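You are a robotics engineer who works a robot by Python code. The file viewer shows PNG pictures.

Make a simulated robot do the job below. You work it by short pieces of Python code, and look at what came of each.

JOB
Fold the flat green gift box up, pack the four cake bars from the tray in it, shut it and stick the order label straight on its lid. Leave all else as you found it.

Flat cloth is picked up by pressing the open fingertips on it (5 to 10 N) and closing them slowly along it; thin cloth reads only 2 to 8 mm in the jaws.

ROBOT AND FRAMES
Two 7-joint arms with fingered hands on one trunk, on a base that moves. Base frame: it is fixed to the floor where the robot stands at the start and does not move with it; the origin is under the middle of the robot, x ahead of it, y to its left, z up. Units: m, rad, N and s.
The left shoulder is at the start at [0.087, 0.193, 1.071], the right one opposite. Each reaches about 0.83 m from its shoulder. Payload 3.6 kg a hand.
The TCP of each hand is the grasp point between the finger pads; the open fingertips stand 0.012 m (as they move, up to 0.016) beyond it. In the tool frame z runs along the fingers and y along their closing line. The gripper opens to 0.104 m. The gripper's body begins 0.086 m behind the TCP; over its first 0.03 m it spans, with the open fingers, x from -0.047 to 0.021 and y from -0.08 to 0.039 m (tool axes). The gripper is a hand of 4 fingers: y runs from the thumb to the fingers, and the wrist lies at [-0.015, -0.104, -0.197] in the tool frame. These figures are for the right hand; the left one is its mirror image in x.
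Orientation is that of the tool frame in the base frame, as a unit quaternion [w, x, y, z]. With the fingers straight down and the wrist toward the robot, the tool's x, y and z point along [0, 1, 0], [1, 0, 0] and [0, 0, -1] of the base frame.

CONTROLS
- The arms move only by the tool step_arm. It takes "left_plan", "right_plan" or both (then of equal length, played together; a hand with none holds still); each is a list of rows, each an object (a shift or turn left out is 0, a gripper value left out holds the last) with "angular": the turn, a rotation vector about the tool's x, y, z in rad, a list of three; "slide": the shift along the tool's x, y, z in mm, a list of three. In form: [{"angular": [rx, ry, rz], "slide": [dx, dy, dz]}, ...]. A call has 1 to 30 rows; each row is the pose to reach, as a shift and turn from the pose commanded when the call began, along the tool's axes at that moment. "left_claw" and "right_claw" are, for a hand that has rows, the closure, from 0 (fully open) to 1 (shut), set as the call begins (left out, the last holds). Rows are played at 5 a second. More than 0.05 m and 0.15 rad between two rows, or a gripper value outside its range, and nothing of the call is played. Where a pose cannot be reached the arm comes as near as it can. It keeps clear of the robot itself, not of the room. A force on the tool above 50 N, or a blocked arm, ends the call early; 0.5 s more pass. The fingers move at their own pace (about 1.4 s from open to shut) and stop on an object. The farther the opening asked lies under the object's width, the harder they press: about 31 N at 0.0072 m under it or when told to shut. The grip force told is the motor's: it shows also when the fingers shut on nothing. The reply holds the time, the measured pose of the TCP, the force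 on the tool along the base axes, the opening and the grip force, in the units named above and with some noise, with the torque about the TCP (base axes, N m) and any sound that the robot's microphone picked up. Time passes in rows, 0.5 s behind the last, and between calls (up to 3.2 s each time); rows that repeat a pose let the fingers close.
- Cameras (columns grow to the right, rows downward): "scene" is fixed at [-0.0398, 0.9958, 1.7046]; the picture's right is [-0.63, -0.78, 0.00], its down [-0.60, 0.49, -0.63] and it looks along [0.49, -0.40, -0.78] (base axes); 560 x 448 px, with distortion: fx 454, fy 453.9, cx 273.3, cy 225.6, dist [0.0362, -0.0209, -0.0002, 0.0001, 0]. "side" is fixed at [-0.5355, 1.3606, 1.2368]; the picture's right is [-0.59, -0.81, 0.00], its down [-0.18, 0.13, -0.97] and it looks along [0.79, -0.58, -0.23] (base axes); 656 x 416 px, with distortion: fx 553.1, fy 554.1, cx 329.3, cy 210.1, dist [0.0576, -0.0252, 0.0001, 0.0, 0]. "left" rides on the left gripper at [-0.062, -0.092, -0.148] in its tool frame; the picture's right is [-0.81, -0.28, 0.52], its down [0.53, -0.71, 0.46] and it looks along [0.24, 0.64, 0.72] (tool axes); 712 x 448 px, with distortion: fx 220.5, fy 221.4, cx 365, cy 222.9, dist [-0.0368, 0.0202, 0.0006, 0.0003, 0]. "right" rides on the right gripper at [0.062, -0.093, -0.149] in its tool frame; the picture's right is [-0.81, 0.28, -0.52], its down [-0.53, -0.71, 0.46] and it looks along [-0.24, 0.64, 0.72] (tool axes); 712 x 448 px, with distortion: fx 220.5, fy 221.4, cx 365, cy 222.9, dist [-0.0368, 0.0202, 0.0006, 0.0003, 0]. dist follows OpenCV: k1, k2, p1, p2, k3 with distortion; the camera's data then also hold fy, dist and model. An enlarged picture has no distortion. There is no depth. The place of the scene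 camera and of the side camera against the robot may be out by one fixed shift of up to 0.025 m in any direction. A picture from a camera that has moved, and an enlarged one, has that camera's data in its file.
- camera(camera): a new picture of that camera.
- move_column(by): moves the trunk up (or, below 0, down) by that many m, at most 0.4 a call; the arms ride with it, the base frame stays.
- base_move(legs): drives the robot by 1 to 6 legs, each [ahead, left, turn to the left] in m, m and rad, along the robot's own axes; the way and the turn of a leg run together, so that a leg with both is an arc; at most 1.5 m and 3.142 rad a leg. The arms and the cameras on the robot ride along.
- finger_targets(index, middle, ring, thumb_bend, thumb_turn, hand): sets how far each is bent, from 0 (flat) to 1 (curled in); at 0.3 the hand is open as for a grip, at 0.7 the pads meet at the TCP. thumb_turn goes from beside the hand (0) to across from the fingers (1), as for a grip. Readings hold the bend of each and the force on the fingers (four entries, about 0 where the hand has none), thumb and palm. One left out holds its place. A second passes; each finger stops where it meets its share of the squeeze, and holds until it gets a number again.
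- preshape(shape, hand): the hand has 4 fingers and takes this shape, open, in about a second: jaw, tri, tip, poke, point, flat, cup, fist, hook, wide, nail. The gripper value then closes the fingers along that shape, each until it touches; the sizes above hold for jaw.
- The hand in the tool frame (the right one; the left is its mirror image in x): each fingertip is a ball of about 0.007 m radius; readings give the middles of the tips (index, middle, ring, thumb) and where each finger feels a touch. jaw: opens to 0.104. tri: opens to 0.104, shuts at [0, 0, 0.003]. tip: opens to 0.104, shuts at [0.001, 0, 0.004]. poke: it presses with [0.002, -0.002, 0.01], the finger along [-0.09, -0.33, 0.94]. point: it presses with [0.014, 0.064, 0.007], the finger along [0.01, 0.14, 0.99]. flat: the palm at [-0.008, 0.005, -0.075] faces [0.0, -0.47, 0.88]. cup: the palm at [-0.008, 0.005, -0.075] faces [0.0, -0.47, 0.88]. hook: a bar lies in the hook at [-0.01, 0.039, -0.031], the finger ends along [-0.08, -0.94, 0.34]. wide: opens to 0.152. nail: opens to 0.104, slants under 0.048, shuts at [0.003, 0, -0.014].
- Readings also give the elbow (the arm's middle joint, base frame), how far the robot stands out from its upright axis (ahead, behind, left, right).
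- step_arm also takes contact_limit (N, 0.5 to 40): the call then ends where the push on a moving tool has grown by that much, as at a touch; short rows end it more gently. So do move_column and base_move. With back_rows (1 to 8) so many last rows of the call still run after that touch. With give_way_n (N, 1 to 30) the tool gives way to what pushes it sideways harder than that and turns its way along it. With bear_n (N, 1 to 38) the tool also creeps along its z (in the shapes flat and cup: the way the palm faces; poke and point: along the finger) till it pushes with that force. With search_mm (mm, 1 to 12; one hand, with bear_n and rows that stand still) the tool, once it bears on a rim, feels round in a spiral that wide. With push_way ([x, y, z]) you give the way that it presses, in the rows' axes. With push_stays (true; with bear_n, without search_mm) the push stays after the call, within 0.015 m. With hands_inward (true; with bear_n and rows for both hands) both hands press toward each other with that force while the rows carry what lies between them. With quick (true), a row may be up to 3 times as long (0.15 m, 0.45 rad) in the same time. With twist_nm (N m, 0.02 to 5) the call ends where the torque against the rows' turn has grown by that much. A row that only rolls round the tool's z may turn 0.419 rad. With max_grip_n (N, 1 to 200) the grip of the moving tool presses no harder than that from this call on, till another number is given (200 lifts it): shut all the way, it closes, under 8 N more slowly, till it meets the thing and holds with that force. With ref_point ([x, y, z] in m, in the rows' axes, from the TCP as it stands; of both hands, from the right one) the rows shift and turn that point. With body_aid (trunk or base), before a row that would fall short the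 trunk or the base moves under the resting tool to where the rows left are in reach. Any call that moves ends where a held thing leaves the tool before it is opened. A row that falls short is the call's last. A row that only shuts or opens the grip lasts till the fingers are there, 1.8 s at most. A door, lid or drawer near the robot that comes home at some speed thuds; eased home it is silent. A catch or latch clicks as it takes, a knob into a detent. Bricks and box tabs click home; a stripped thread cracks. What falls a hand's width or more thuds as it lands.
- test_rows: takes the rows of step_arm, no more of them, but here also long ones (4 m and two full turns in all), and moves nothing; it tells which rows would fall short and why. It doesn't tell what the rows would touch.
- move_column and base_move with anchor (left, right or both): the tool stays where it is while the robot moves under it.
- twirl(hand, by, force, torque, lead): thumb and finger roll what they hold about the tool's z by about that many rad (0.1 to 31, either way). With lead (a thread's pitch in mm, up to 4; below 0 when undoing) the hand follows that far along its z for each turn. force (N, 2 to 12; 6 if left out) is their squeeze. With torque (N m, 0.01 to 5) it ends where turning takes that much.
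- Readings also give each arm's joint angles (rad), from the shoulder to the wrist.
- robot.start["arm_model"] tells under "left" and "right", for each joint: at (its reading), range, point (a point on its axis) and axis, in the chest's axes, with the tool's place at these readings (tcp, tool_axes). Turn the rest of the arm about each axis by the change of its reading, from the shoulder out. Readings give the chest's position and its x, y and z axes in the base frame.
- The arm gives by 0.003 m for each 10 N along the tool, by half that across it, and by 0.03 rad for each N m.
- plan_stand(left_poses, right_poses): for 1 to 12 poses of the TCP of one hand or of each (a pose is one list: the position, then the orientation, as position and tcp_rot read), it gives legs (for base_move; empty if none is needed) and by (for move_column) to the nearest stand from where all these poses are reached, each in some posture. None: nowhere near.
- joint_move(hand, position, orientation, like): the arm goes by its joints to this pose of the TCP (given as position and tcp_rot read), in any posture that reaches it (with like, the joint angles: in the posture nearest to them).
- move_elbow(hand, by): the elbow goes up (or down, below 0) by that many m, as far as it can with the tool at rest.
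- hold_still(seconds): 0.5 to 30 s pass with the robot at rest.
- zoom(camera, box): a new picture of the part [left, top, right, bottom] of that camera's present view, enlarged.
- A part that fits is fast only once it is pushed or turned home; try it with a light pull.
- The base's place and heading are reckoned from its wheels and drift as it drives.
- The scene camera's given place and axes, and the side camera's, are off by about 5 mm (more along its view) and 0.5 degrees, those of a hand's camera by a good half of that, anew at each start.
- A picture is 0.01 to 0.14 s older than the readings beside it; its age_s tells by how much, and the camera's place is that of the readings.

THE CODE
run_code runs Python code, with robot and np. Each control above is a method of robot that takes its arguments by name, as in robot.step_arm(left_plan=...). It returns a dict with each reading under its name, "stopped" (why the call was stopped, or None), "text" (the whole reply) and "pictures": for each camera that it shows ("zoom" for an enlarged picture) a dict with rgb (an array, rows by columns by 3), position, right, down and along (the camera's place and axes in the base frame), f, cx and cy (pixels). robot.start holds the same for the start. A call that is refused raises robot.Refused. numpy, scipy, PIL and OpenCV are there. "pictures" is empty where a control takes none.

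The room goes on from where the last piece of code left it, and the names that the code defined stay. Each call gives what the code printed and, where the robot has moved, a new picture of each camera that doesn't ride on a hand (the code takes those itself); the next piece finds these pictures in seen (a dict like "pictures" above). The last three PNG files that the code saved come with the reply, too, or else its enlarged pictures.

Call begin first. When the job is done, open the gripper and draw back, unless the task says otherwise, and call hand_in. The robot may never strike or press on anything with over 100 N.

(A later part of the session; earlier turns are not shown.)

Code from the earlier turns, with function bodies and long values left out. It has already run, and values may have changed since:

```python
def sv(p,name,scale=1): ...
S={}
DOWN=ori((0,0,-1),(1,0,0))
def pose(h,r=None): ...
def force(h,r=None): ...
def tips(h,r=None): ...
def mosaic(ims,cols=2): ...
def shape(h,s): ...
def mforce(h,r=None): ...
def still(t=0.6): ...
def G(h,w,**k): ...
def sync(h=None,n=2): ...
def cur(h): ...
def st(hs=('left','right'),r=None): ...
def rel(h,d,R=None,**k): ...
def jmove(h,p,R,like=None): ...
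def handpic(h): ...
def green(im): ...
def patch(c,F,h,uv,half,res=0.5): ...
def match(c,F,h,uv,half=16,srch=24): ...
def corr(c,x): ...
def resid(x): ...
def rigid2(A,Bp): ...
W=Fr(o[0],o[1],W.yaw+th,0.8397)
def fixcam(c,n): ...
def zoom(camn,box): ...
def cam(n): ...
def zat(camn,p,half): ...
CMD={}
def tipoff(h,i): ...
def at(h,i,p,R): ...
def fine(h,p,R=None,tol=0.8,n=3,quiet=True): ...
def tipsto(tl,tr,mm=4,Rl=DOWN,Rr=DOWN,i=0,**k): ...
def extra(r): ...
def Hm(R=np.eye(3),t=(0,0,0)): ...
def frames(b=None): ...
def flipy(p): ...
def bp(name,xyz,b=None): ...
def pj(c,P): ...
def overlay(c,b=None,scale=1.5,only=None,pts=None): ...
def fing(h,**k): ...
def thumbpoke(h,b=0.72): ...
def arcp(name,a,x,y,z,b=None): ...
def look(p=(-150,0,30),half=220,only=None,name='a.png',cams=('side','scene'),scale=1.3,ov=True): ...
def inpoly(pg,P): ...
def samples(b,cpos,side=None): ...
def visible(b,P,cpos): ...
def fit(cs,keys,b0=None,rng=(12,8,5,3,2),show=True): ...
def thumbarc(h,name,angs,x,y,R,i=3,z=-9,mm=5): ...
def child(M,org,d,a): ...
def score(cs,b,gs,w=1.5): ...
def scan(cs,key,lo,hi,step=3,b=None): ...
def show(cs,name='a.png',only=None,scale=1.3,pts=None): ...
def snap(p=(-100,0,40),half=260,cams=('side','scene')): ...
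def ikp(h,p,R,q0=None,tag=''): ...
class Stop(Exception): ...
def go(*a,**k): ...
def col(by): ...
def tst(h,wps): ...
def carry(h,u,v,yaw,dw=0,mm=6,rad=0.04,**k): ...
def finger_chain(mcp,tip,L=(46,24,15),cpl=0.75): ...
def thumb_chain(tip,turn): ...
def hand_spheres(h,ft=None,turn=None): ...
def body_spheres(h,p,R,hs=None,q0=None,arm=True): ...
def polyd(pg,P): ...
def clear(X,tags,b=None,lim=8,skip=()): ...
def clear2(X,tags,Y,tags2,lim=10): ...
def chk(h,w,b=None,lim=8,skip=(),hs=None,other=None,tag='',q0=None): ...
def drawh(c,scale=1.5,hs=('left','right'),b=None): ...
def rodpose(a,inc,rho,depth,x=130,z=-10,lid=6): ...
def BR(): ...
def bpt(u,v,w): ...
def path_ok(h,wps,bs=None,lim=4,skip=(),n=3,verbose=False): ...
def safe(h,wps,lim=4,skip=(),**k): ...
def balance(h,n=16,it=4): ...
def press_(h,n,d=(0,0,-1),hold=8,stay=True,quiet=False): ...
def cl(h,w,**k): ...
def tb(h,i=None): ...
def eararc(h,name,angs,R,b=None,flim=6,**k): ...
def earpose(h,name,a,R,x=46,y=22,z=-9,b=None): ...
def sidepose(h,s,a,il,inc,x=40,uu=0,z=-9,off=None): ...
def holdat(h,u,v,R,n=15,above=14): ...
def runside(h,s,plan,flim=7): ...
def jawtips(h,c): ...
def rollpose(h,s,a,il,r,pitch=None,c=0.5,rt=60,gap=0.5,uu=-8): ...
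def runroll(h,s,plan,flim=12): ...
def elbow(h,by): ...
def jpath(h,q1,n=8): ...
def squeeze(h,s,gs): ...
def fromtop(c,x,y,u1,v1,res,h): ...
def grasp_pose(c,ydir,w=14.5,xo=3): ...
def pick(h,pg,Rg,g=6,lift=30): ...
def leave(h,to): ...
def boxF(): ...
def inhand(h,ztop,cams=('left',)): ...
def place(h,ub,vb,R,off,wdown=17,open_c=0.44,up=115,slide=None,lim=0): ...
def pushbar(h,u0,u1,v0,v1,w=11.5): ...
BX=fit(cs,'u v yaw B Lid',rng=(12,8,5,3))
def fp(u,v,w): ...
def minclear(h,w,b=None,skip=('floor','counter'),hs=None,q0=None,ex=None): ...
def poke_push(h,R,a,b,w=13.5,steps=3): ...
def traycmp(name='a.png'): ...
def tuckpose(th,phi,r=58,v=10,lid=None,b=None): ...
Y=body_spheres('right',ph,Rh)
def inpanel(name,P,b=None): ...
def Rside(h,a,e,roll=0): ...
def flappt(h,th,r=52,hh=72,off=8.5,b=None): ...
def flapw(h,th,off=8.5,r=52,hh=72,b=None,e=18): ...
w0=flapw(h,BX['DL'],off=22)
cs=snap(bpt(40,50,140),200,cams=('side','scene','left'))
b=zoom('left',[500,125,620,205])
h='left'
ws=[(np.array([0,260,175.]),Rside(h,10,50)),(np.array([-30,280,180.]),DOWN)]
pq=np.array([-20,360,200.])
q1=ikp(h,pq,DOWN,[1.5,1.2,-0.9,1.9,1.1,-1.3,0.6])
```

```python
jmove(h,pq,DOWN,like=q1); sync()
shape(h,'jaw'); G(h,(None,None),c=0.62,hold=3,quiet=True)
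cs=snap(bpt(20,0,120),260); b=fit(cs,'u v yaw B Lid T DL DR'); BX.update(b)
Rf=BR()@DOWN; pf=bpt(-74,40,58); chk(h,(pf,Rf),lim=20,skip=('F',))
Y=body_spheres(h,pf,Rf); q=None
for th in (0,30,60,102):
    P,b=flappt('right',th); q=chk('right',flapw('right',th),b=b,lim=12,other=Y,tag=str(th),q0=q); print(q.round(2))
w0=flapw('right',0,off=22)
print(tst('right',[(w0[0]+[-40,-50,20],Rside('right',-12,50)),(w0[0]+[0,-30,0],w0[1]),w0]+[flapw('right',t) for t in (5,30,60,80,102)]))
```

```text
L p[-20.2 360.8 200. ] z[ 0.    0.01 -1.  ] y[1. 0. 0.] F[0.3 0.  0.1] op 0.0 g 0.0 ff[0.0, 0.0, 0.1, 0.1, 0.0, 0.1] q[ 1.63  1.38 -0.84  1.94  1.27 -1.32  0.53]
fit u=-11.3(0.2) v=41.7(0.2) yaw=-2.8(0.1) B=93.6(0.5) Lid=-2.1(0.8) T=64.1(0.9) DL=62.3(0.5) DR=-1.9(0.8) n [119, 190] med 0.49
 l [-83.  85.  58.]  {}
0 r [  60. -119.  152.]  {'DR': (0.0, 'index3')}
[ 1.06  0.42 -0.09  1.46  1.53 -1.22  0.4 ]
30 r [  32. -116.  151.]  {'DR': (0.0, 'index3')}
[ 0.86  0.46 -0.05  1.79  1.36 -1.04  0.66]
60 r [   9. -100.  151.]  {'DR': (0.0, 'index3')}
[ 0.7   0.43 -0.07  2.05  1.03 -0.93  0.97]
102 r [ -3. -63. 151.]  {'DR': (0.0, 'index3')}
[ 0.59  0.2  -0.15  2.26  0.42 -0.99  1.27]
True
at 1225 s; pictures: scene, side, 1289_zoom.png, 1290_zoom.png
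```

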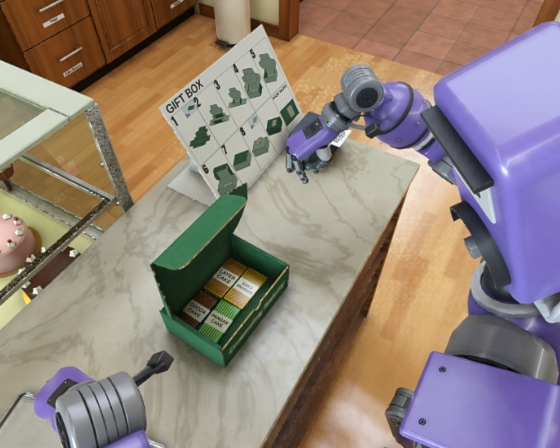

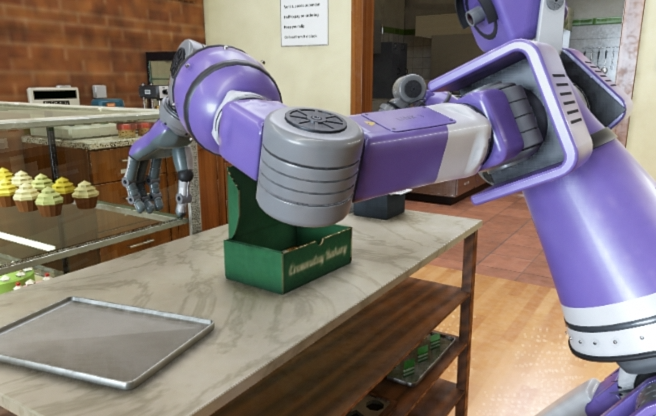

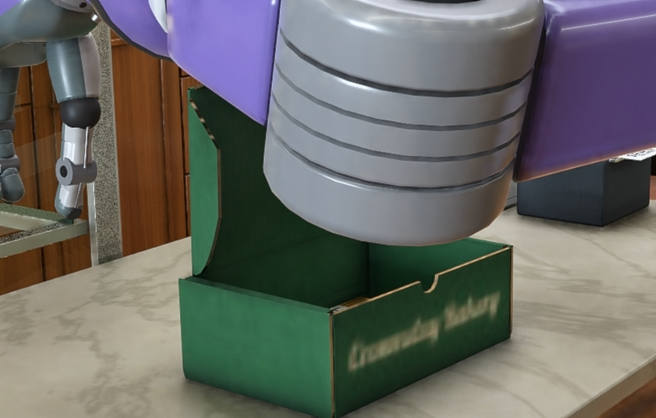

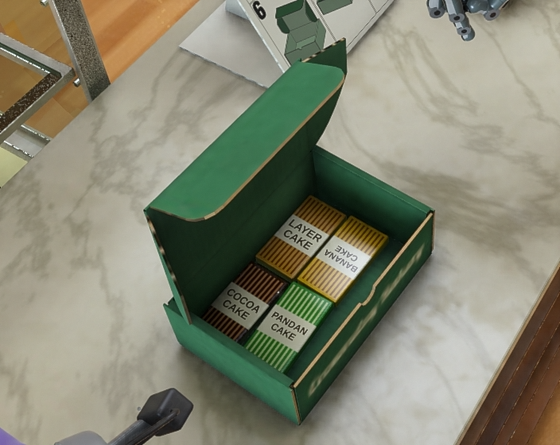

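```python
safe('left',[(np.array([-80,260,170.]),DOWN),(pf+[-8,0,85],Rf),(pf+[0,0,45],Rf)],mm=16,quiet=True,hold=1); fine('left',pf+[0,0,40],Rf)
G('left',(pf,Rf),mm=8,quiet=True,hold=1); fine('left',pf,Rf)
G('left',(None,None),c=1,hold=7,max_grip_n=20); print(tb('left').tolist())
press_('left',10,hold=6,quiet=True); print(S['left_finger forces'],tb('left').tolist(),force('left').round(1))
h='right'; w0=flapw(h,0,off=24)
safe(h,[(w0[0]+[-40,-50,20],Rside(h,-12,50)),(w0[0]+[0,-40,0],w0[1]),w0],mm=14,rad=0.08,quiet=True,hold=1); fine(h,*w0); st()
cs=snap(bpt(40,-20,140),230,cams=('side','scene','left','right')); b=fit(cs[1:],'u v yaw B Lid T DL DR'); BX.update(b); show(cs,'a.png',only=('T','Lid','DL','DR','B','F'),scale=1.1); print(inpanel('DR',tips(h)[0]))
```

```text
L p[-84.   84.9  57.6] z[ 0.01  0.   -1.  ] y[ 1.   -0.05  0.01] F[-0.1 -0.2  0.2] op 0.1 g 19.7 ff[8.9, 7.2, 2.2, 0.0, 18.8, 0.1] q[ 1.51  0.76 -1.24  2.33  0.58 -1.65  1.32]
[[-68.8, 33.7, 55.4], [-69.1, 50.4, 54.0], [-68.6, 66.4, 58.6], [-81.9, 39.2, 54.4]]
[9.6, 7.7, 2.4, 0.1, 21.6, 0.1] [[-68.6, 33.6, 54.7], [-68.0, 50.9, 54.1], [-67.6, 66.9, 58.7], [-80.9, 39.7, 54.4]] [-2.9  1.2  9.7]
L p[-82.8  85.6  57.6] z[ 0.01  0.   -1.  ] y[ 1.   -0.05  0.01] F[-1.8  1.3  9.2] op 0.1 g 19.9 ff[10.5, 7.7, 2.6, 0.0, 22.4, 0.1] q[ 1.5   0.76 -1.24  2.32  0.57 -1.65  1.32]
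R p[  75.2 -119.2  152.7] z[-0.15  0.94 -0.31] y[ 0.99  0.16 -0.  ] F[ 0.2 -0.2 -0.2] op 0.1 g 0.1 ff[0.0, 0.0, 0.0, 0.0, 0.0, 0.0] q[ 1.12  0.38 -0.07  1.38  1.51 -1.24  0.37]
fit u=-9.6(0.2) v=43.2(0.3) yaw=-2.9(0.1) B=91.8(0.5) Lid=0.0(0.7) T=66.0(0.3) DL=65.9(0.4) DR=0.6(0.5) n [129, 104, 56] med 0.55
[ 52.36534626  72.0285935  -21.42453294]
at 1247 s; pictures: scene, side, a.png
```

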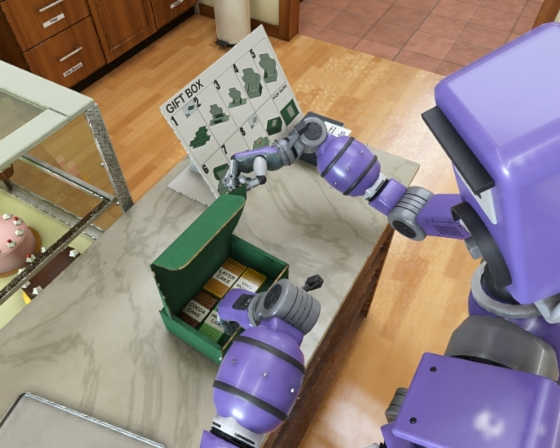

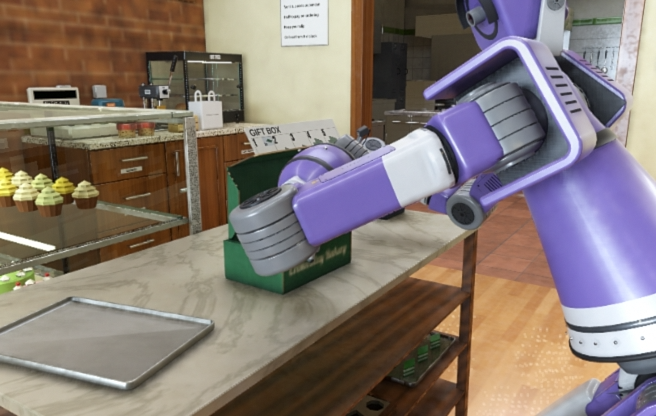

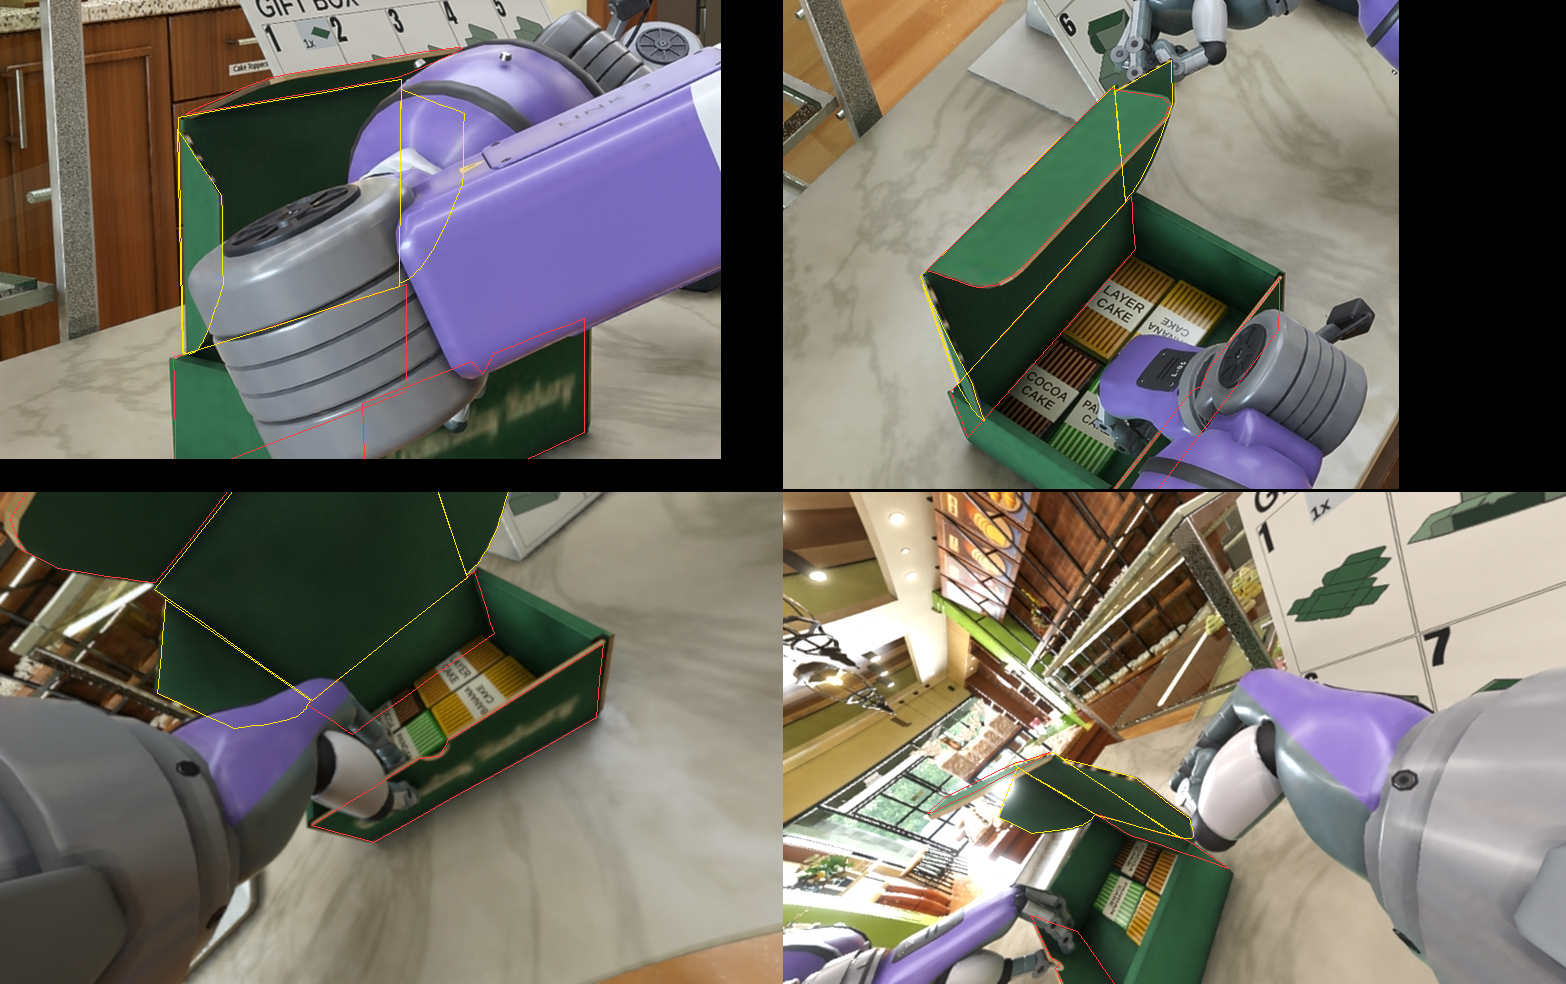

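```python
for th in (10,25,40,53,66,78,90,101):
    w=flapw(h,th,r=54 if th<70 else 56); cl(h,w,mm=4,rad=0.06,hold=1); print(th,(pose(h)[0]-w[0]).round(1),force(h).round(1),S['right_finger forces'],S['left_finger forces'])
cs=snap(bpt(40,-20,140),200,cams=('scene','left','right')); b=fit(cs,'u v yaw B Lid DR',dict(BX,DR=100))
M=mosaic([overlay(c,b=b,only=('T','Lid','DL','DR','B'),scale=1.1) for c in cs]); sv(M,'a.png',1)
cl(h,[flapw(h,80,r=56),flapw(h,66,r=56,off=14)],mm=5,hold=1)
cs=snap(bpt(40,-20,140),200,cams=('scene','left','right')); b=scan(cs,'DR',45,90,3); b=fit(cs,'u v yaw B Lid DL DR T',b); BX.update(b); show(cs,'b.png',only=('T','Lid','DL','DR','B'),scale=1.1); st()
```

```text
10 [ 0.2 -1.3 -0.9] [ 0.5 -0.5 -0.5] [0.3, 0.0, 0.0, 0.0, 0.1, 0.0] [10.3, 7.6, 2.7, 0.1, 22.5, 0.0]
25 [-0.9 -0.   0.4] [ 1.6 -1.7 -0.9] [1.8, 0.1, 0.1, 0.0, 0.0, 0.1] [10.1, 7.6, 2.4, 0.1, 22.8, 0.0]
40 [-0.4 -0.6 -0.7] [ 2.3 -1.7  0.2] [2.6, 0.0, 0.0, 0.0, 0.0, 0.0] [10.3, 7.4, 2.5, 0.0, 22.6, 0.0]
53 [ 1.3 -1.1  0.6] [ 1.2 -1.9 -0.9] [2.4, 0.0, 0.0, 0.1, 0.1, 0.1] [10.2, 7.4, 2.4, 0.1, 22.8, 0.1]
66 [-2.1 -0.   1.6] [ 1.4 -3.  -0.8] [2.3, 0.1, 0.0, 0.0, 0.1, 0.0] [10.4, 7.9, 2.8, 0.0, 22.3, 0.1]
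78 [-0.2 -0.2 -1.4] [ 0.2 -1.8  1.4] [2.2, 0.1, 0.1, 0.0, 0.0, 0.1] [10.4, 8.5, 3.1, 0.0, 22.4, 0.0]
90 [-0.1  0.7 -0.3] [ 1.1 -2.   0.5] [2.0, 0.0, 0.0, 0.1, 0.0, 0.0] [8.6, 9.9, 2.5, 0.0, 22.5, 0.0]
101 [ 1.7 -1.2  0.5] [ 0.4 -1.5 -0.2] [1.8, 0.0, 0.1, 0.0, 0.0, 0.1] [8.9, 10.0, 2.5, 0.0, 22.0, 0.0]
fit u=-9.0(0.2) v=43.4(0.2) yaw=-2.8(0.1) B=92.4(0.3) Lid=2.8(0.4) DR=99.9(0.3) n [104, 95, 101] med 0.38
fit u=-8.9(0.2) v=42.6(0.2) yaw=-2.5(0.1) B=92.4(0.4) Lid=0.2(0.5) DL=65.2(0.4) DR=65.7(0.4) T=67.4(0.2) n [116, 103, 76] med 0.42
L p[-82.5  85.1  56. ] z[ 0.01  0.   -1.  ] y[ 1.   -0.05  0.01] F[-0.   1.3  8.9] op 0.1 g 20.0 ff[8.8, 10.1, 2.9, 0.1, 22.3, 0.1] q[ 1.5   0.76 -1.24  2.32  0.57 -1.64  1.31]
R p[  5.1 -99.2 150.8] z[ 0.23  0.92 -0.31] y[ 0.97 -0.24 -0.  ] F[-0.  -1.2 -0.5] op 0.1 g 0.1 ff[0.0, 0.1, 0.0, 0.1, 0.1, 0.1] q[ 0.68  0.47 -0.1   2.09  0.96 -0.89  1.06]
at 1261 s; pictures: scene, side, a.png, b.png
```

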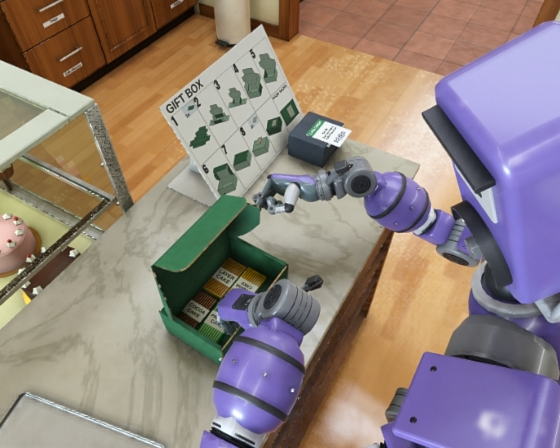

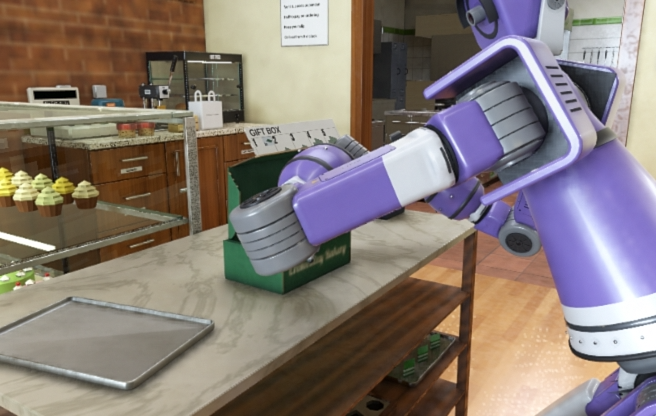

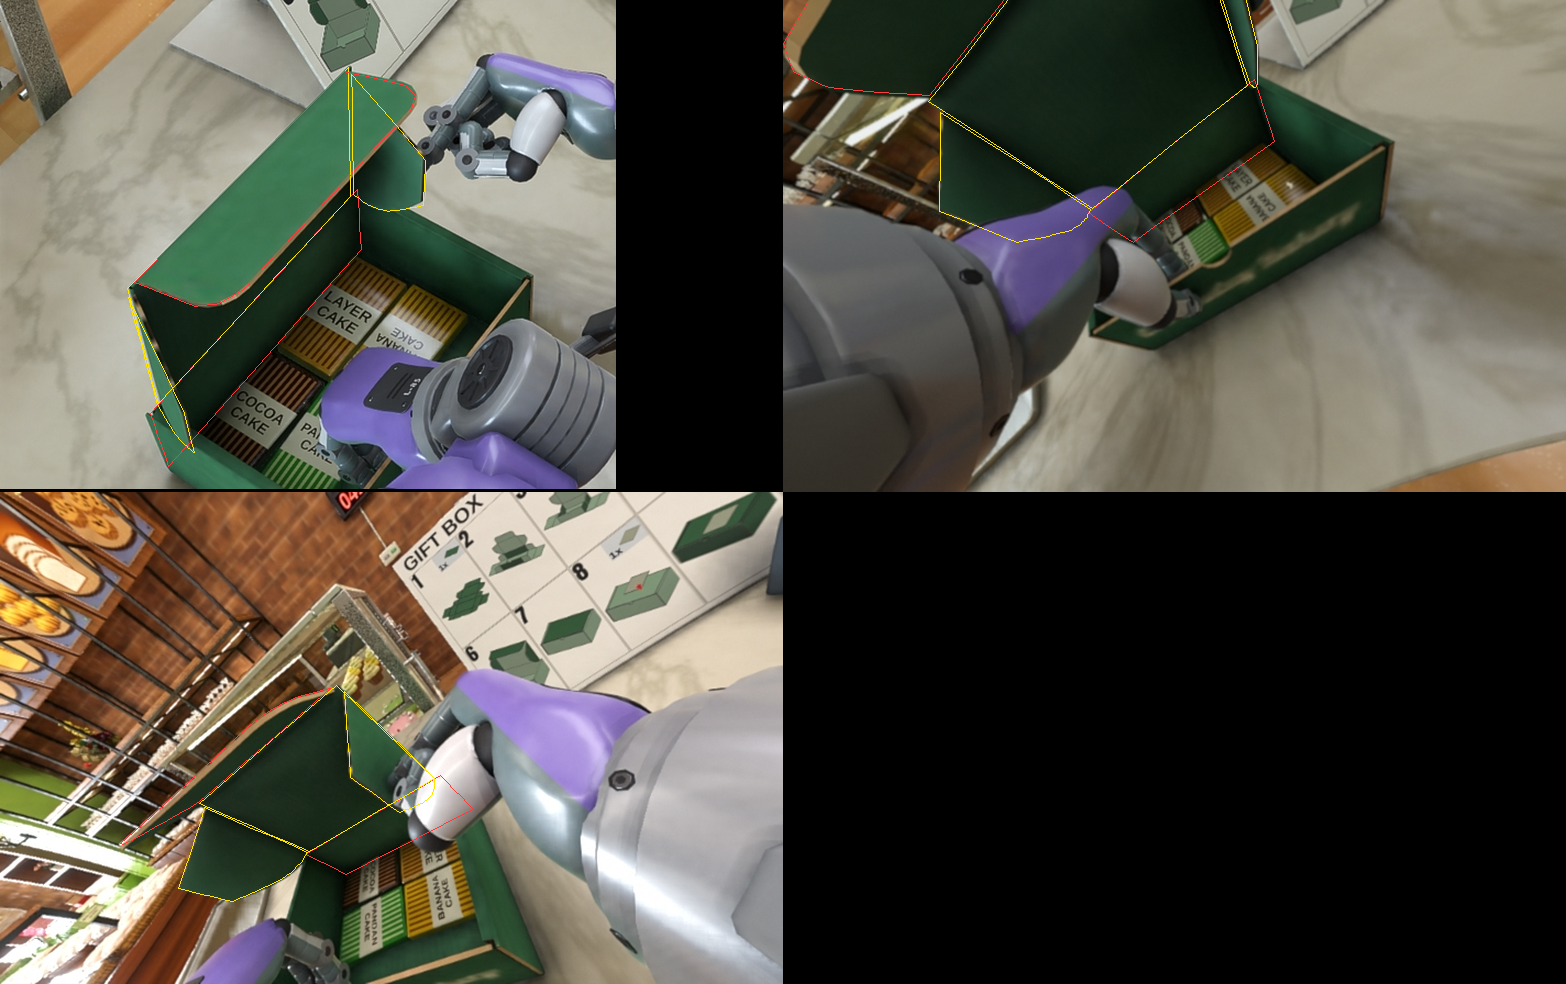

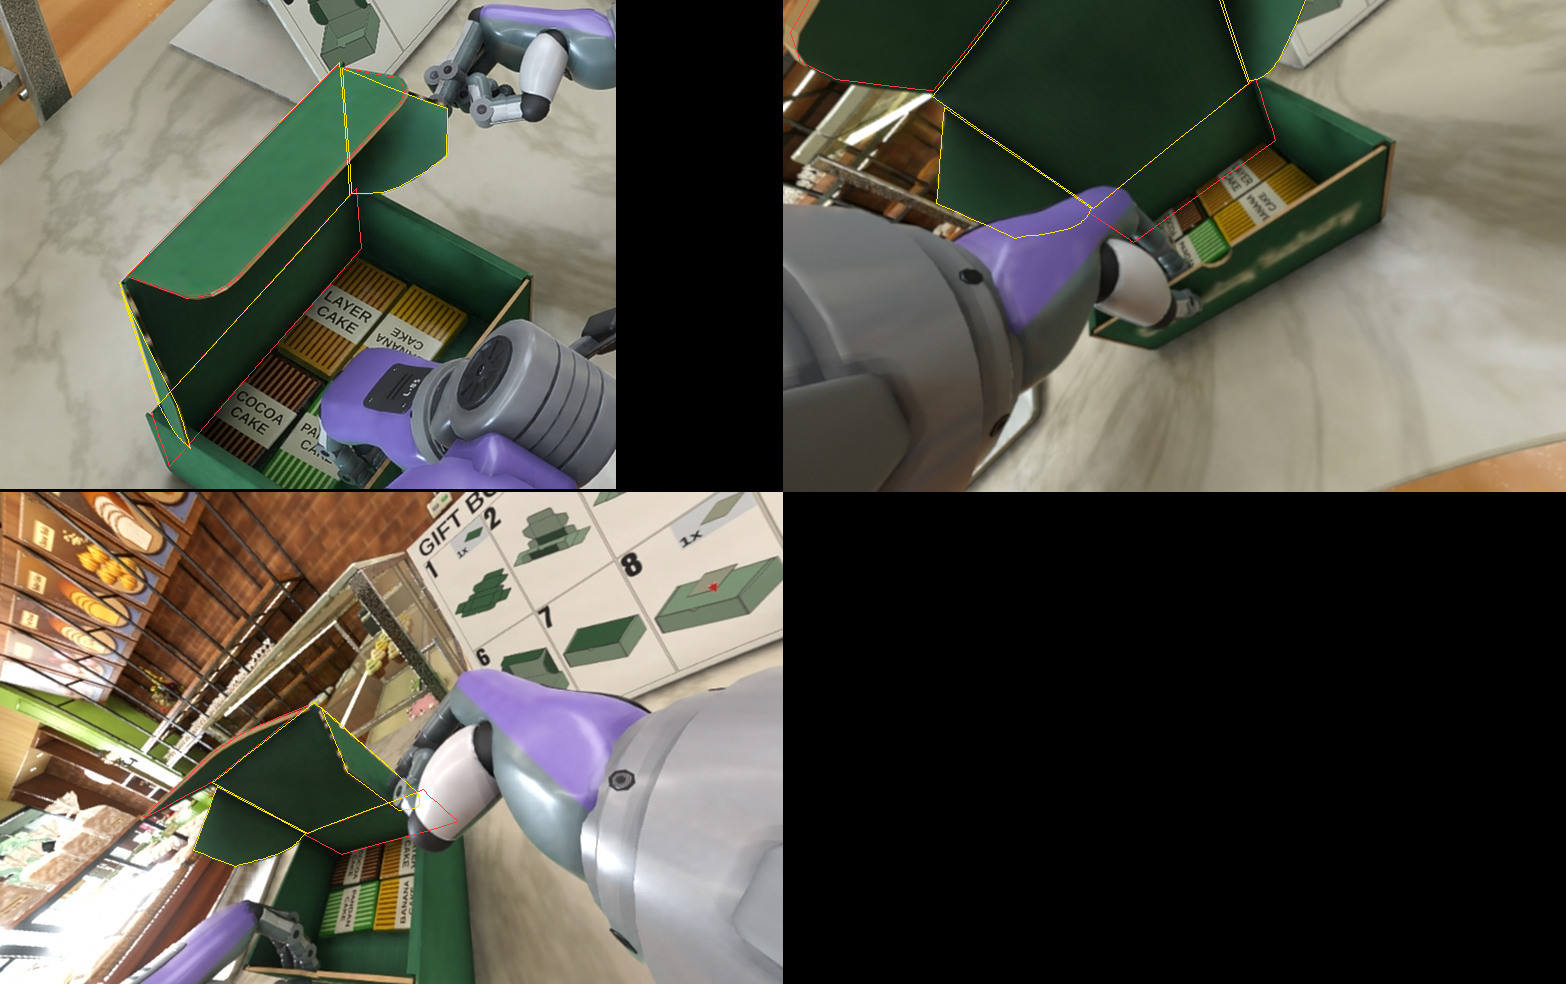

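```python
p,R=pose('left'); cl('left',(p+[0,0,1.5],R),hold=1); G('left',(None,None),c=0.7,hold=5,quiet=True); print(S['left_finger forces'])
p,R=pose('left'); CMD['left']=(p,R)
safe('left',[(p+[0,0,50],R),(p+[5,90,75],R),(np.array([-40,270,170.]),DOWN)],mm=14,quiet=True,hold=1,lim=0,skip=('F',))
shape('left','poke'); still(1.0)
cs=snap(bpt(20,0,130),230,cams=('side','scene','left','right')); BX.update(fit(cs,'u v yaw B Lid DL DR T'))
RR,HH=34,106
def sq(h,th,beta,off=8.5,a=8,e=30,r=None,hh=None):
    b=dict(BX,Lid=beta+90-BX['B'],DL=th,DR=th); P,b=flappt(h,th,r or RR,hh or HH,off,b); return at(h,0,P,Rside(h,a,e)),b
for h in ('left','right'):
    q=None; ws=[]
    for th,beta in ((65,2.5),(80,2.5),(96,2.5),(96,20),(96,40),(96,55)):
        w,b=sq(h,th,beta); ws.append(w); q=chk(h,w,b=b,lim=10,tag=f'{th} {beta}',q0=q); print('      ',q.round(2))
    print(tst(h,[(ws[0][0]+[0,50 if h=='left' else -20,0],ws[0][1])]+ws))
```

```text
[0.0, 0.0, 0.1, 0.0, 0.0, 0.1]
fit u=-8.6(0.1) v=42.6(0.1) yaw=-2.3(0.1) B=94.2(0.5) Lid=-3.0(0.8) DL=64.3(0.4) DR=65.4(0.4) T=69.3(0.7) n [79, 166, 101, 97] med 0.60
65 2.5 l [ 33. 170. 186.]  {'DL': (0.0, 'index3')}
       [ 1.28  1.18 -0.79  1.88  1.63 -0.55  0.91]
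80 2.5 l [ 28. 162. 186.]  {'DL': (0.0, 'index3')}
       [ 1.28  1.19 -0.8   1.91  1.58 -0.54  0.96]
96 2.5 l [ 24. 153. 185.]  {'DL': (-0.0, 'index3')}
       [ 1.29  1.18 -0.81  1.94  1.52 -0.54  1.03]
96 20 l [ -5. 154. 169.]  {'DL': (-0.0, 'index3')}
       [ 1.2   1.27 -0.82  2.04  1.48 -0.44  1.08]
96 40 l [-31. 155. 140.]  {'DL': (0.0, 'index3')}
       [ 1.1   1.34 -0.85  2.11  1.4  -0.32  1.11]
96 55 l [-43. 156. 113.]  {'DL': (0.0, 'index3')}
       [ 1.03  1.35 -0.88  2.11  1.34 -0.24  1.13]
True
65 2.5 r [ 22. -87. 186.]  {'DR': (0.0, 'index3')}
       [ 0.95  0.52 -0.21  2.07  0.91 -1.15  1.14]
80 2.5 r [ 17. -79. 186.]  {'DR': (-0.0, 'index3')}
       [ 0.95  0.51 -0.22  2.09  0.89 -1.16  1.16]
96 2.5 r [ 14. -70. 185.]  {'DR': (0.0, 'index3')}
       [ 0.95  0.49 -0.24  2.11  0.86 -1.17  1.18]
96 20 r [-15. -69. 169.]  {'DR': (0.0, 'index3')}
       [ 0.83  0.51 -0.22  2.21  0.83 -1.15  1.2 ]
96 40 r [-41. -68. 140.]  {'DR': (0.0, 'index3')}
       [ 0.69  0.53 -0.2   2.28  0.79 -1.08  1.18]
96 55 r [-53. -67. 113.]  {'DR': (0.0, 'index3')}
       [ 0.59  0.53 -0.2   2.28  0.77 -1.01  1.14]
True
at 1271 s; pictures: scene, side, 1336_zoom.png, 1337_zoom.png
```

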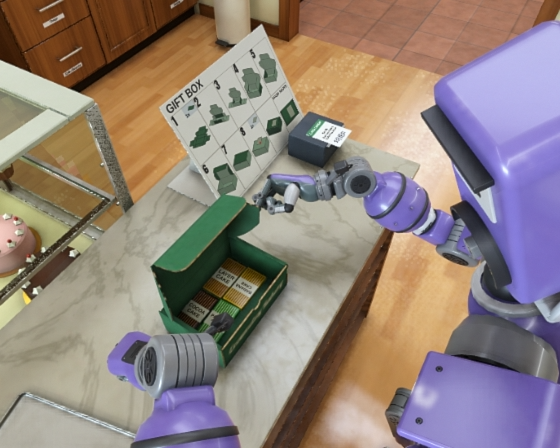

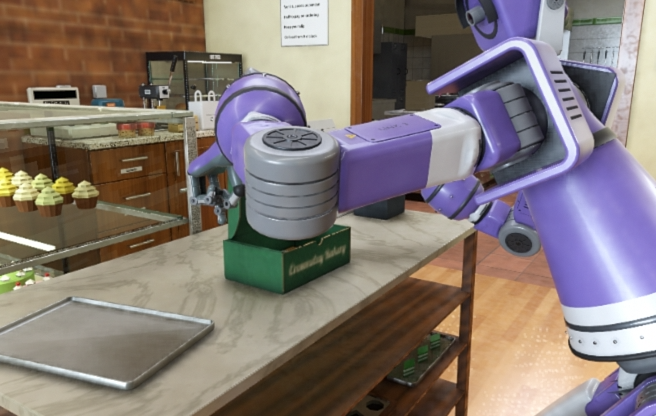

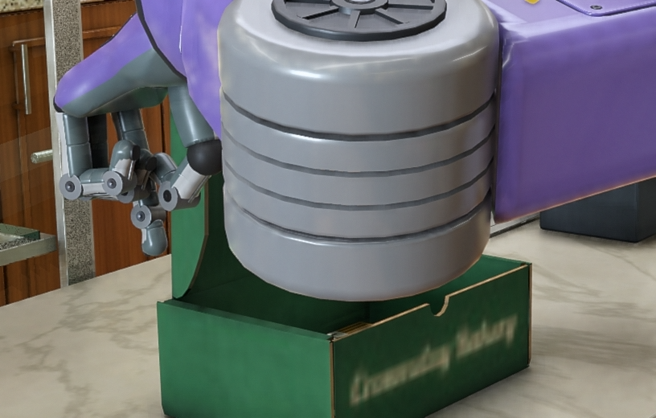

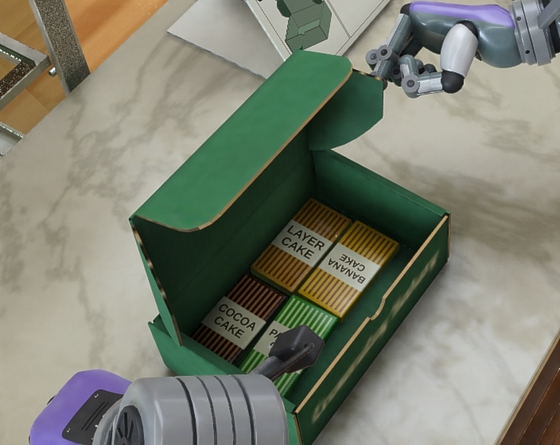

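```python
AE={'left':(3,40),'right':(8,33)}
def sqw(h,th,beta,off=8.5,dv=0): 
    w=sq(h,th,beta,off,*AE[h])[0]; return (w[0]+BR()@[0,dv,0],w[1])
be=BX['B']+BX['Lid']-90; print(be)
sync()
wl=sqw('left',65,be,off=18); wr=sqw('right',65,be,off=18)
safe('left',[(wl[0]+[-10,50,0],wl[1]),wl],mm=12,rad=0.08,quiet=True,hold=1); fine('left',*wl)
safe('right',[wr],mm=10,rad=0.08,quiet=True,hold=1,lim=2); fine('right',*wr)
def cl2(L,R,**k):
    for h in ('left','right'): CMD[h]=pose(h)
    k.setdefault('quiet',True); k.setdefault('hold',1); return go(L=L,R=R,**k)
def rep(): print('L',tb('left',0),S['left_finger forces'][0],force('left').round(1),' R',tb('right',0),S['right_finger forces'][0],force('right').round(1))
for th in (68,82,96,96):
    cl2(sqw('left',th,be),sqw('right',th,be),mm=2.5); rep()
cs=snap(bpt(20,0,130),200,cams=('side','scene','left','right')); b=fit(cs,'u v yaw B Lid DL DR',dict(BX,DL=95,DR=95)); BX.update(b); show(cs,'a.png',only=('T','Lid','DL','DR','B'),scale=1.1)
```

```text
1.179098901399584
L [ 37.1 123.1 185.9] 0.4 [0.3 0.1 0.5]  R [  35.9 -122.8  186.1] 0.6 [-0.7 -1.2 -0.2]
L [ 36.3 115.5 186.1] 1.8 [0.7 2.1 0.3]  R [  33.2 -116.8  186.7] 1.4 [-0.2 -2.2  0.6]
L [ 28.6 110.8 187.8] 2.0 [-1.2  1.9  0. ]  R [  31.1 -110.2  188.1] 1.8 [-0.2 -1.9  0.6]
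L [ 32.7 108.2 185.4] 2.3 [-0.1  2.5  1.4]  R [  35.9 -108.2  183.8] 2.5 [-0.7 -2.2  0.4]
fit u=-11.4(0.1) v=40.6(0.2) yaw=-0.9(0.1) B=94.0(0.2) Lid=-5.2(0.3) DL=99.7(0.3) DR=98.0(0.4) n [41, 178, 180, 136] med 0.74
at 1286 s; pictures: scene, side, a.png
```

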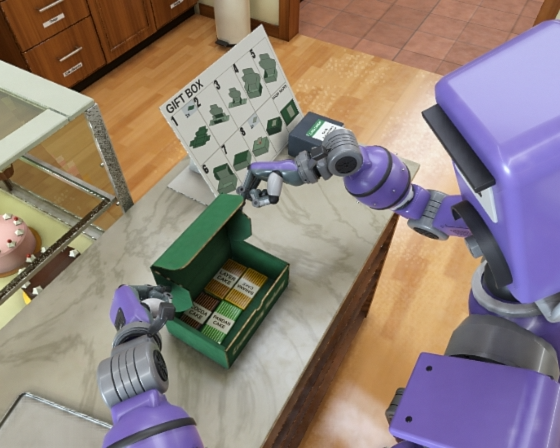

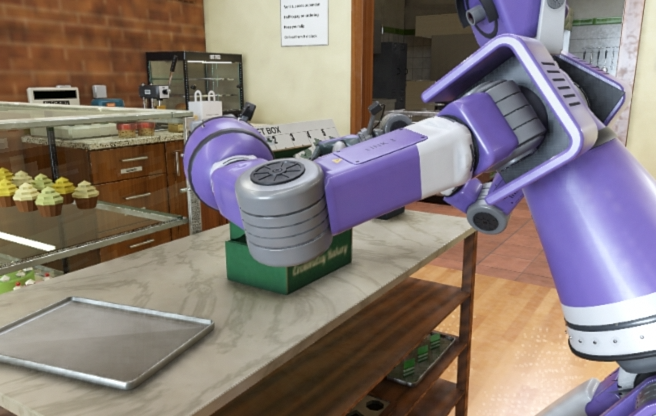

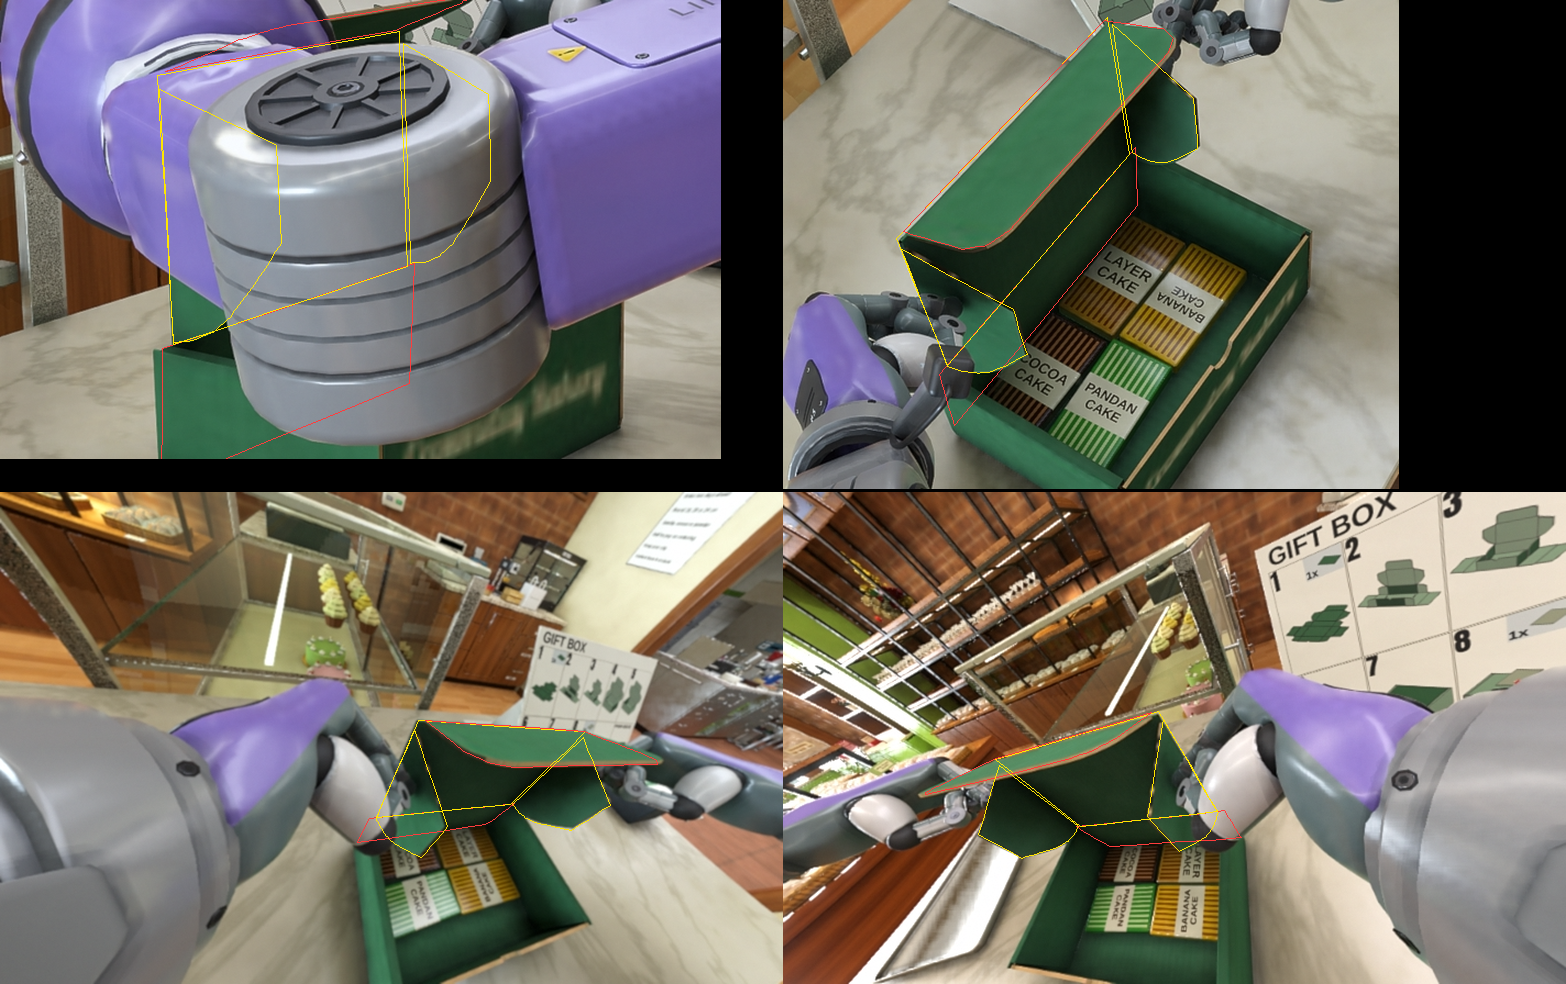

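```python
aL=inpanel('DL',tips('left')[0]); aR=inpanel('DR',tips('right')[0]); print(aL.round(1),aR.round(1))
def sq2(h,beta,th=97.5):
    b=dict(BX,Lid=beta+90-BX['B'],DL=th,DR=th); a=aL if h=='left' else aR
    return at(h,0,bp('DL' if h=='left' else 'DR',a,b),Rside(h,*AE[h]))
for be in (6,15,25):
    cl2(sq2('left',be),sq2('right',be),mm=3); rep()
cs=snap(bpt(10,0,130),200,cams=('side','scene','left','right')); b=scan(cs,'Lid',-6,26,2); b=fit(cs,'u v yaw B Lid DL DR',b); BX.update(b); show(cs,'a.png',only=('T','Lid','DL','DR','B'),scale=1.1)
print(inpanel('DL',tips('left')[0]).round(1),inpanel('DR',tips('right')[0]).round(1))
```

```text
[  30.8 -104.   -11.4] [ 33.5 102.3  -8.2]
L [ 27.2 107.4 179.1] 2.0 [-0.6  2.1  1.2]  R [  17.4 -105.7  180.5] 1.3 [-0.6 -1.3  0.4]
L [  1.2 115.7 177.5] 0.4 [ 0.6  0.3 -0.1]  R [  10.  -107.2  169.7] 0.9 [-0.7 -0.8  0.2]
L [ -5.7 108.4 161.4] 1.0 [0.1 1.1 0.5]  R [  -3.6 -107.9  158.7] 0.9 [-0.  -0.3 -0.2]
fit u=-14.4(0.1) v=42.0(0.2) yaw=-1.5(0.1) B=92.9(0.3) Lid=0.6(0.4) DL=96.9(0.4) DR=92.4(0.4) n [14, 155, 141, 94] med 0.68
[ 67.8 -84.9 -11.8] [64.4 81.9 -8.5]
at 1292 s; pictures: scene, side, a.png
```

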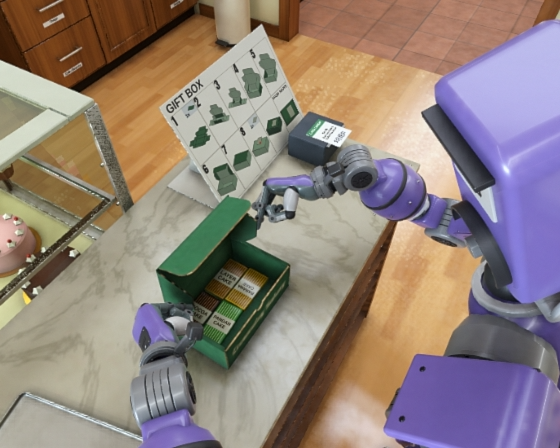

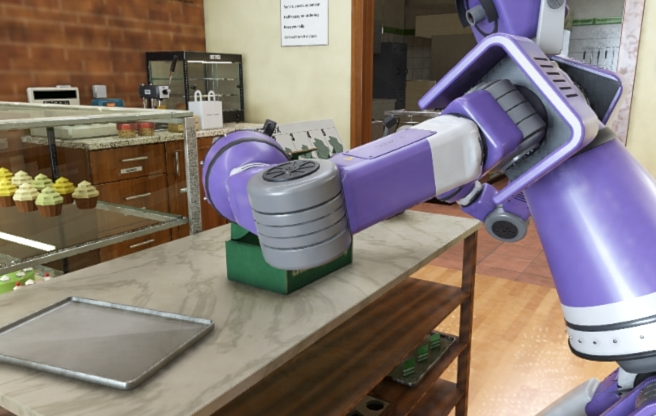

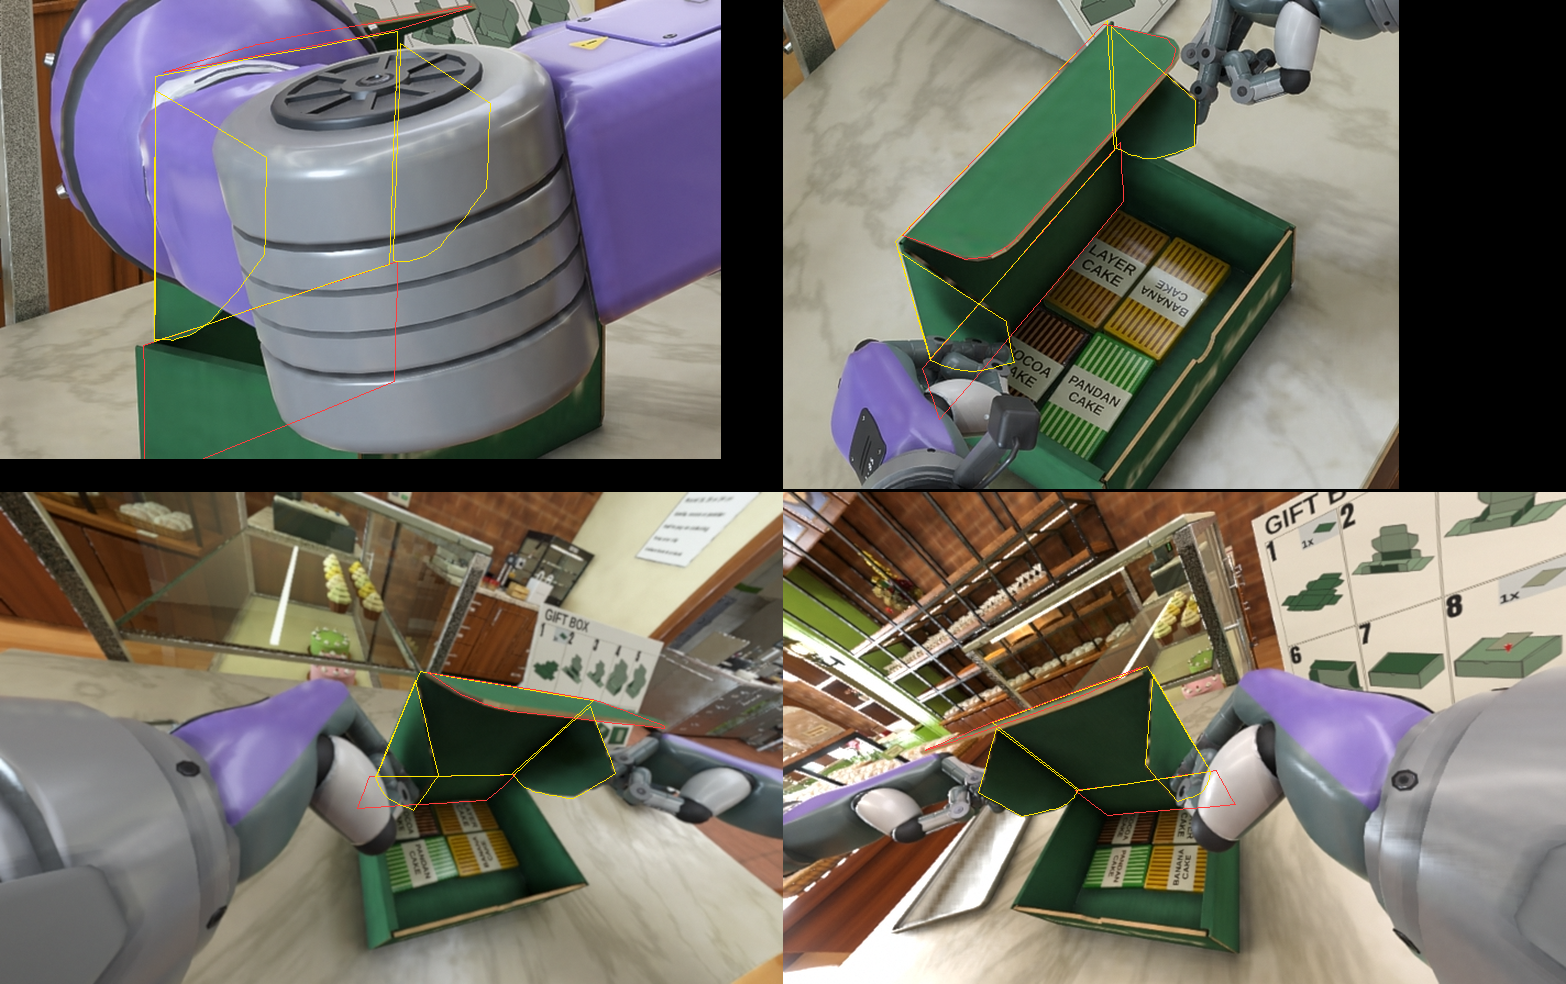

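```python
pl,Rl=pose('left'); pr,Rr=pose('right')
cl2([(pl+[4,16,0],Rl),(pl+[8,60,10],Rl)],[(pr+[4,-16,0],Rr),(pr+[8,-60,10],Rr)],mm=6)
cs=snap(bpt(10,0,130),200,cams=('side','scene','left','right')); b=scan(cs,'DL',60,96,3); b=scan(cs,'DR',60,96,3,b); b=fit(cs,'u v yaw B Lid DL DR T',b); BX.update(b)
for h in ('left','right'):
    shape(h,'jaw'); G(h,(None,None),c=0.45,hold=4,quiet=True); print(np.array(S[h+'_fingertips'])*1000)
st()
```

```text
fit u=-14.6(0.1) v=42.6(0.2) yaw=-1.6(0.1) B=90.2(0.4) Lid=3.6(0.7) DL=75.4(0.4) DR=71.1(0.4) T=66.3(0.6) n [15, 170, 159, 117] med 0.57
[[ -5.8  34.4   4.4]
 [ 11.2  35.7   4.1]
 [ 26.6  36.2  -0.3]
 [ -0.6 -35.8   3.4]]
[[  6.6  35.5   3.9]
 [-10.7  36.    4.3]
 [-27.4  36.3  -0.1]
 [ -0.3 -35.7   2.5]]
L p[  0.1 210.9 168. ] z[ 0.03 -0.76 -0.65] y[1.   0.03 0.  ] F[ 0.  0. -0.] op 56.3 g 0.0 ff[0.1, 0.1, 0.0, 0.0, 0.1, 0.0] q[ 1.28  1.32 -0.81  1.91  1.75 -0.64  0.7 ]
R p[ -10.1 -130.3  169.2] z[ 0.13  0.83 -0.54] y[ 0.99 -0.16 -0.  ] F[-0.1 -0.1  0.1] op 57.8 g 0.0 ff[0.0, 0.1, 0.0, 0.1, 0.0, 0.0] q[ 0.82  0.65 -0.1   2.14  1.05 -1.13  1.05]
at 1300 s; pictures: scene, side, 1373_zoom.png, 1374_zoom.png
```

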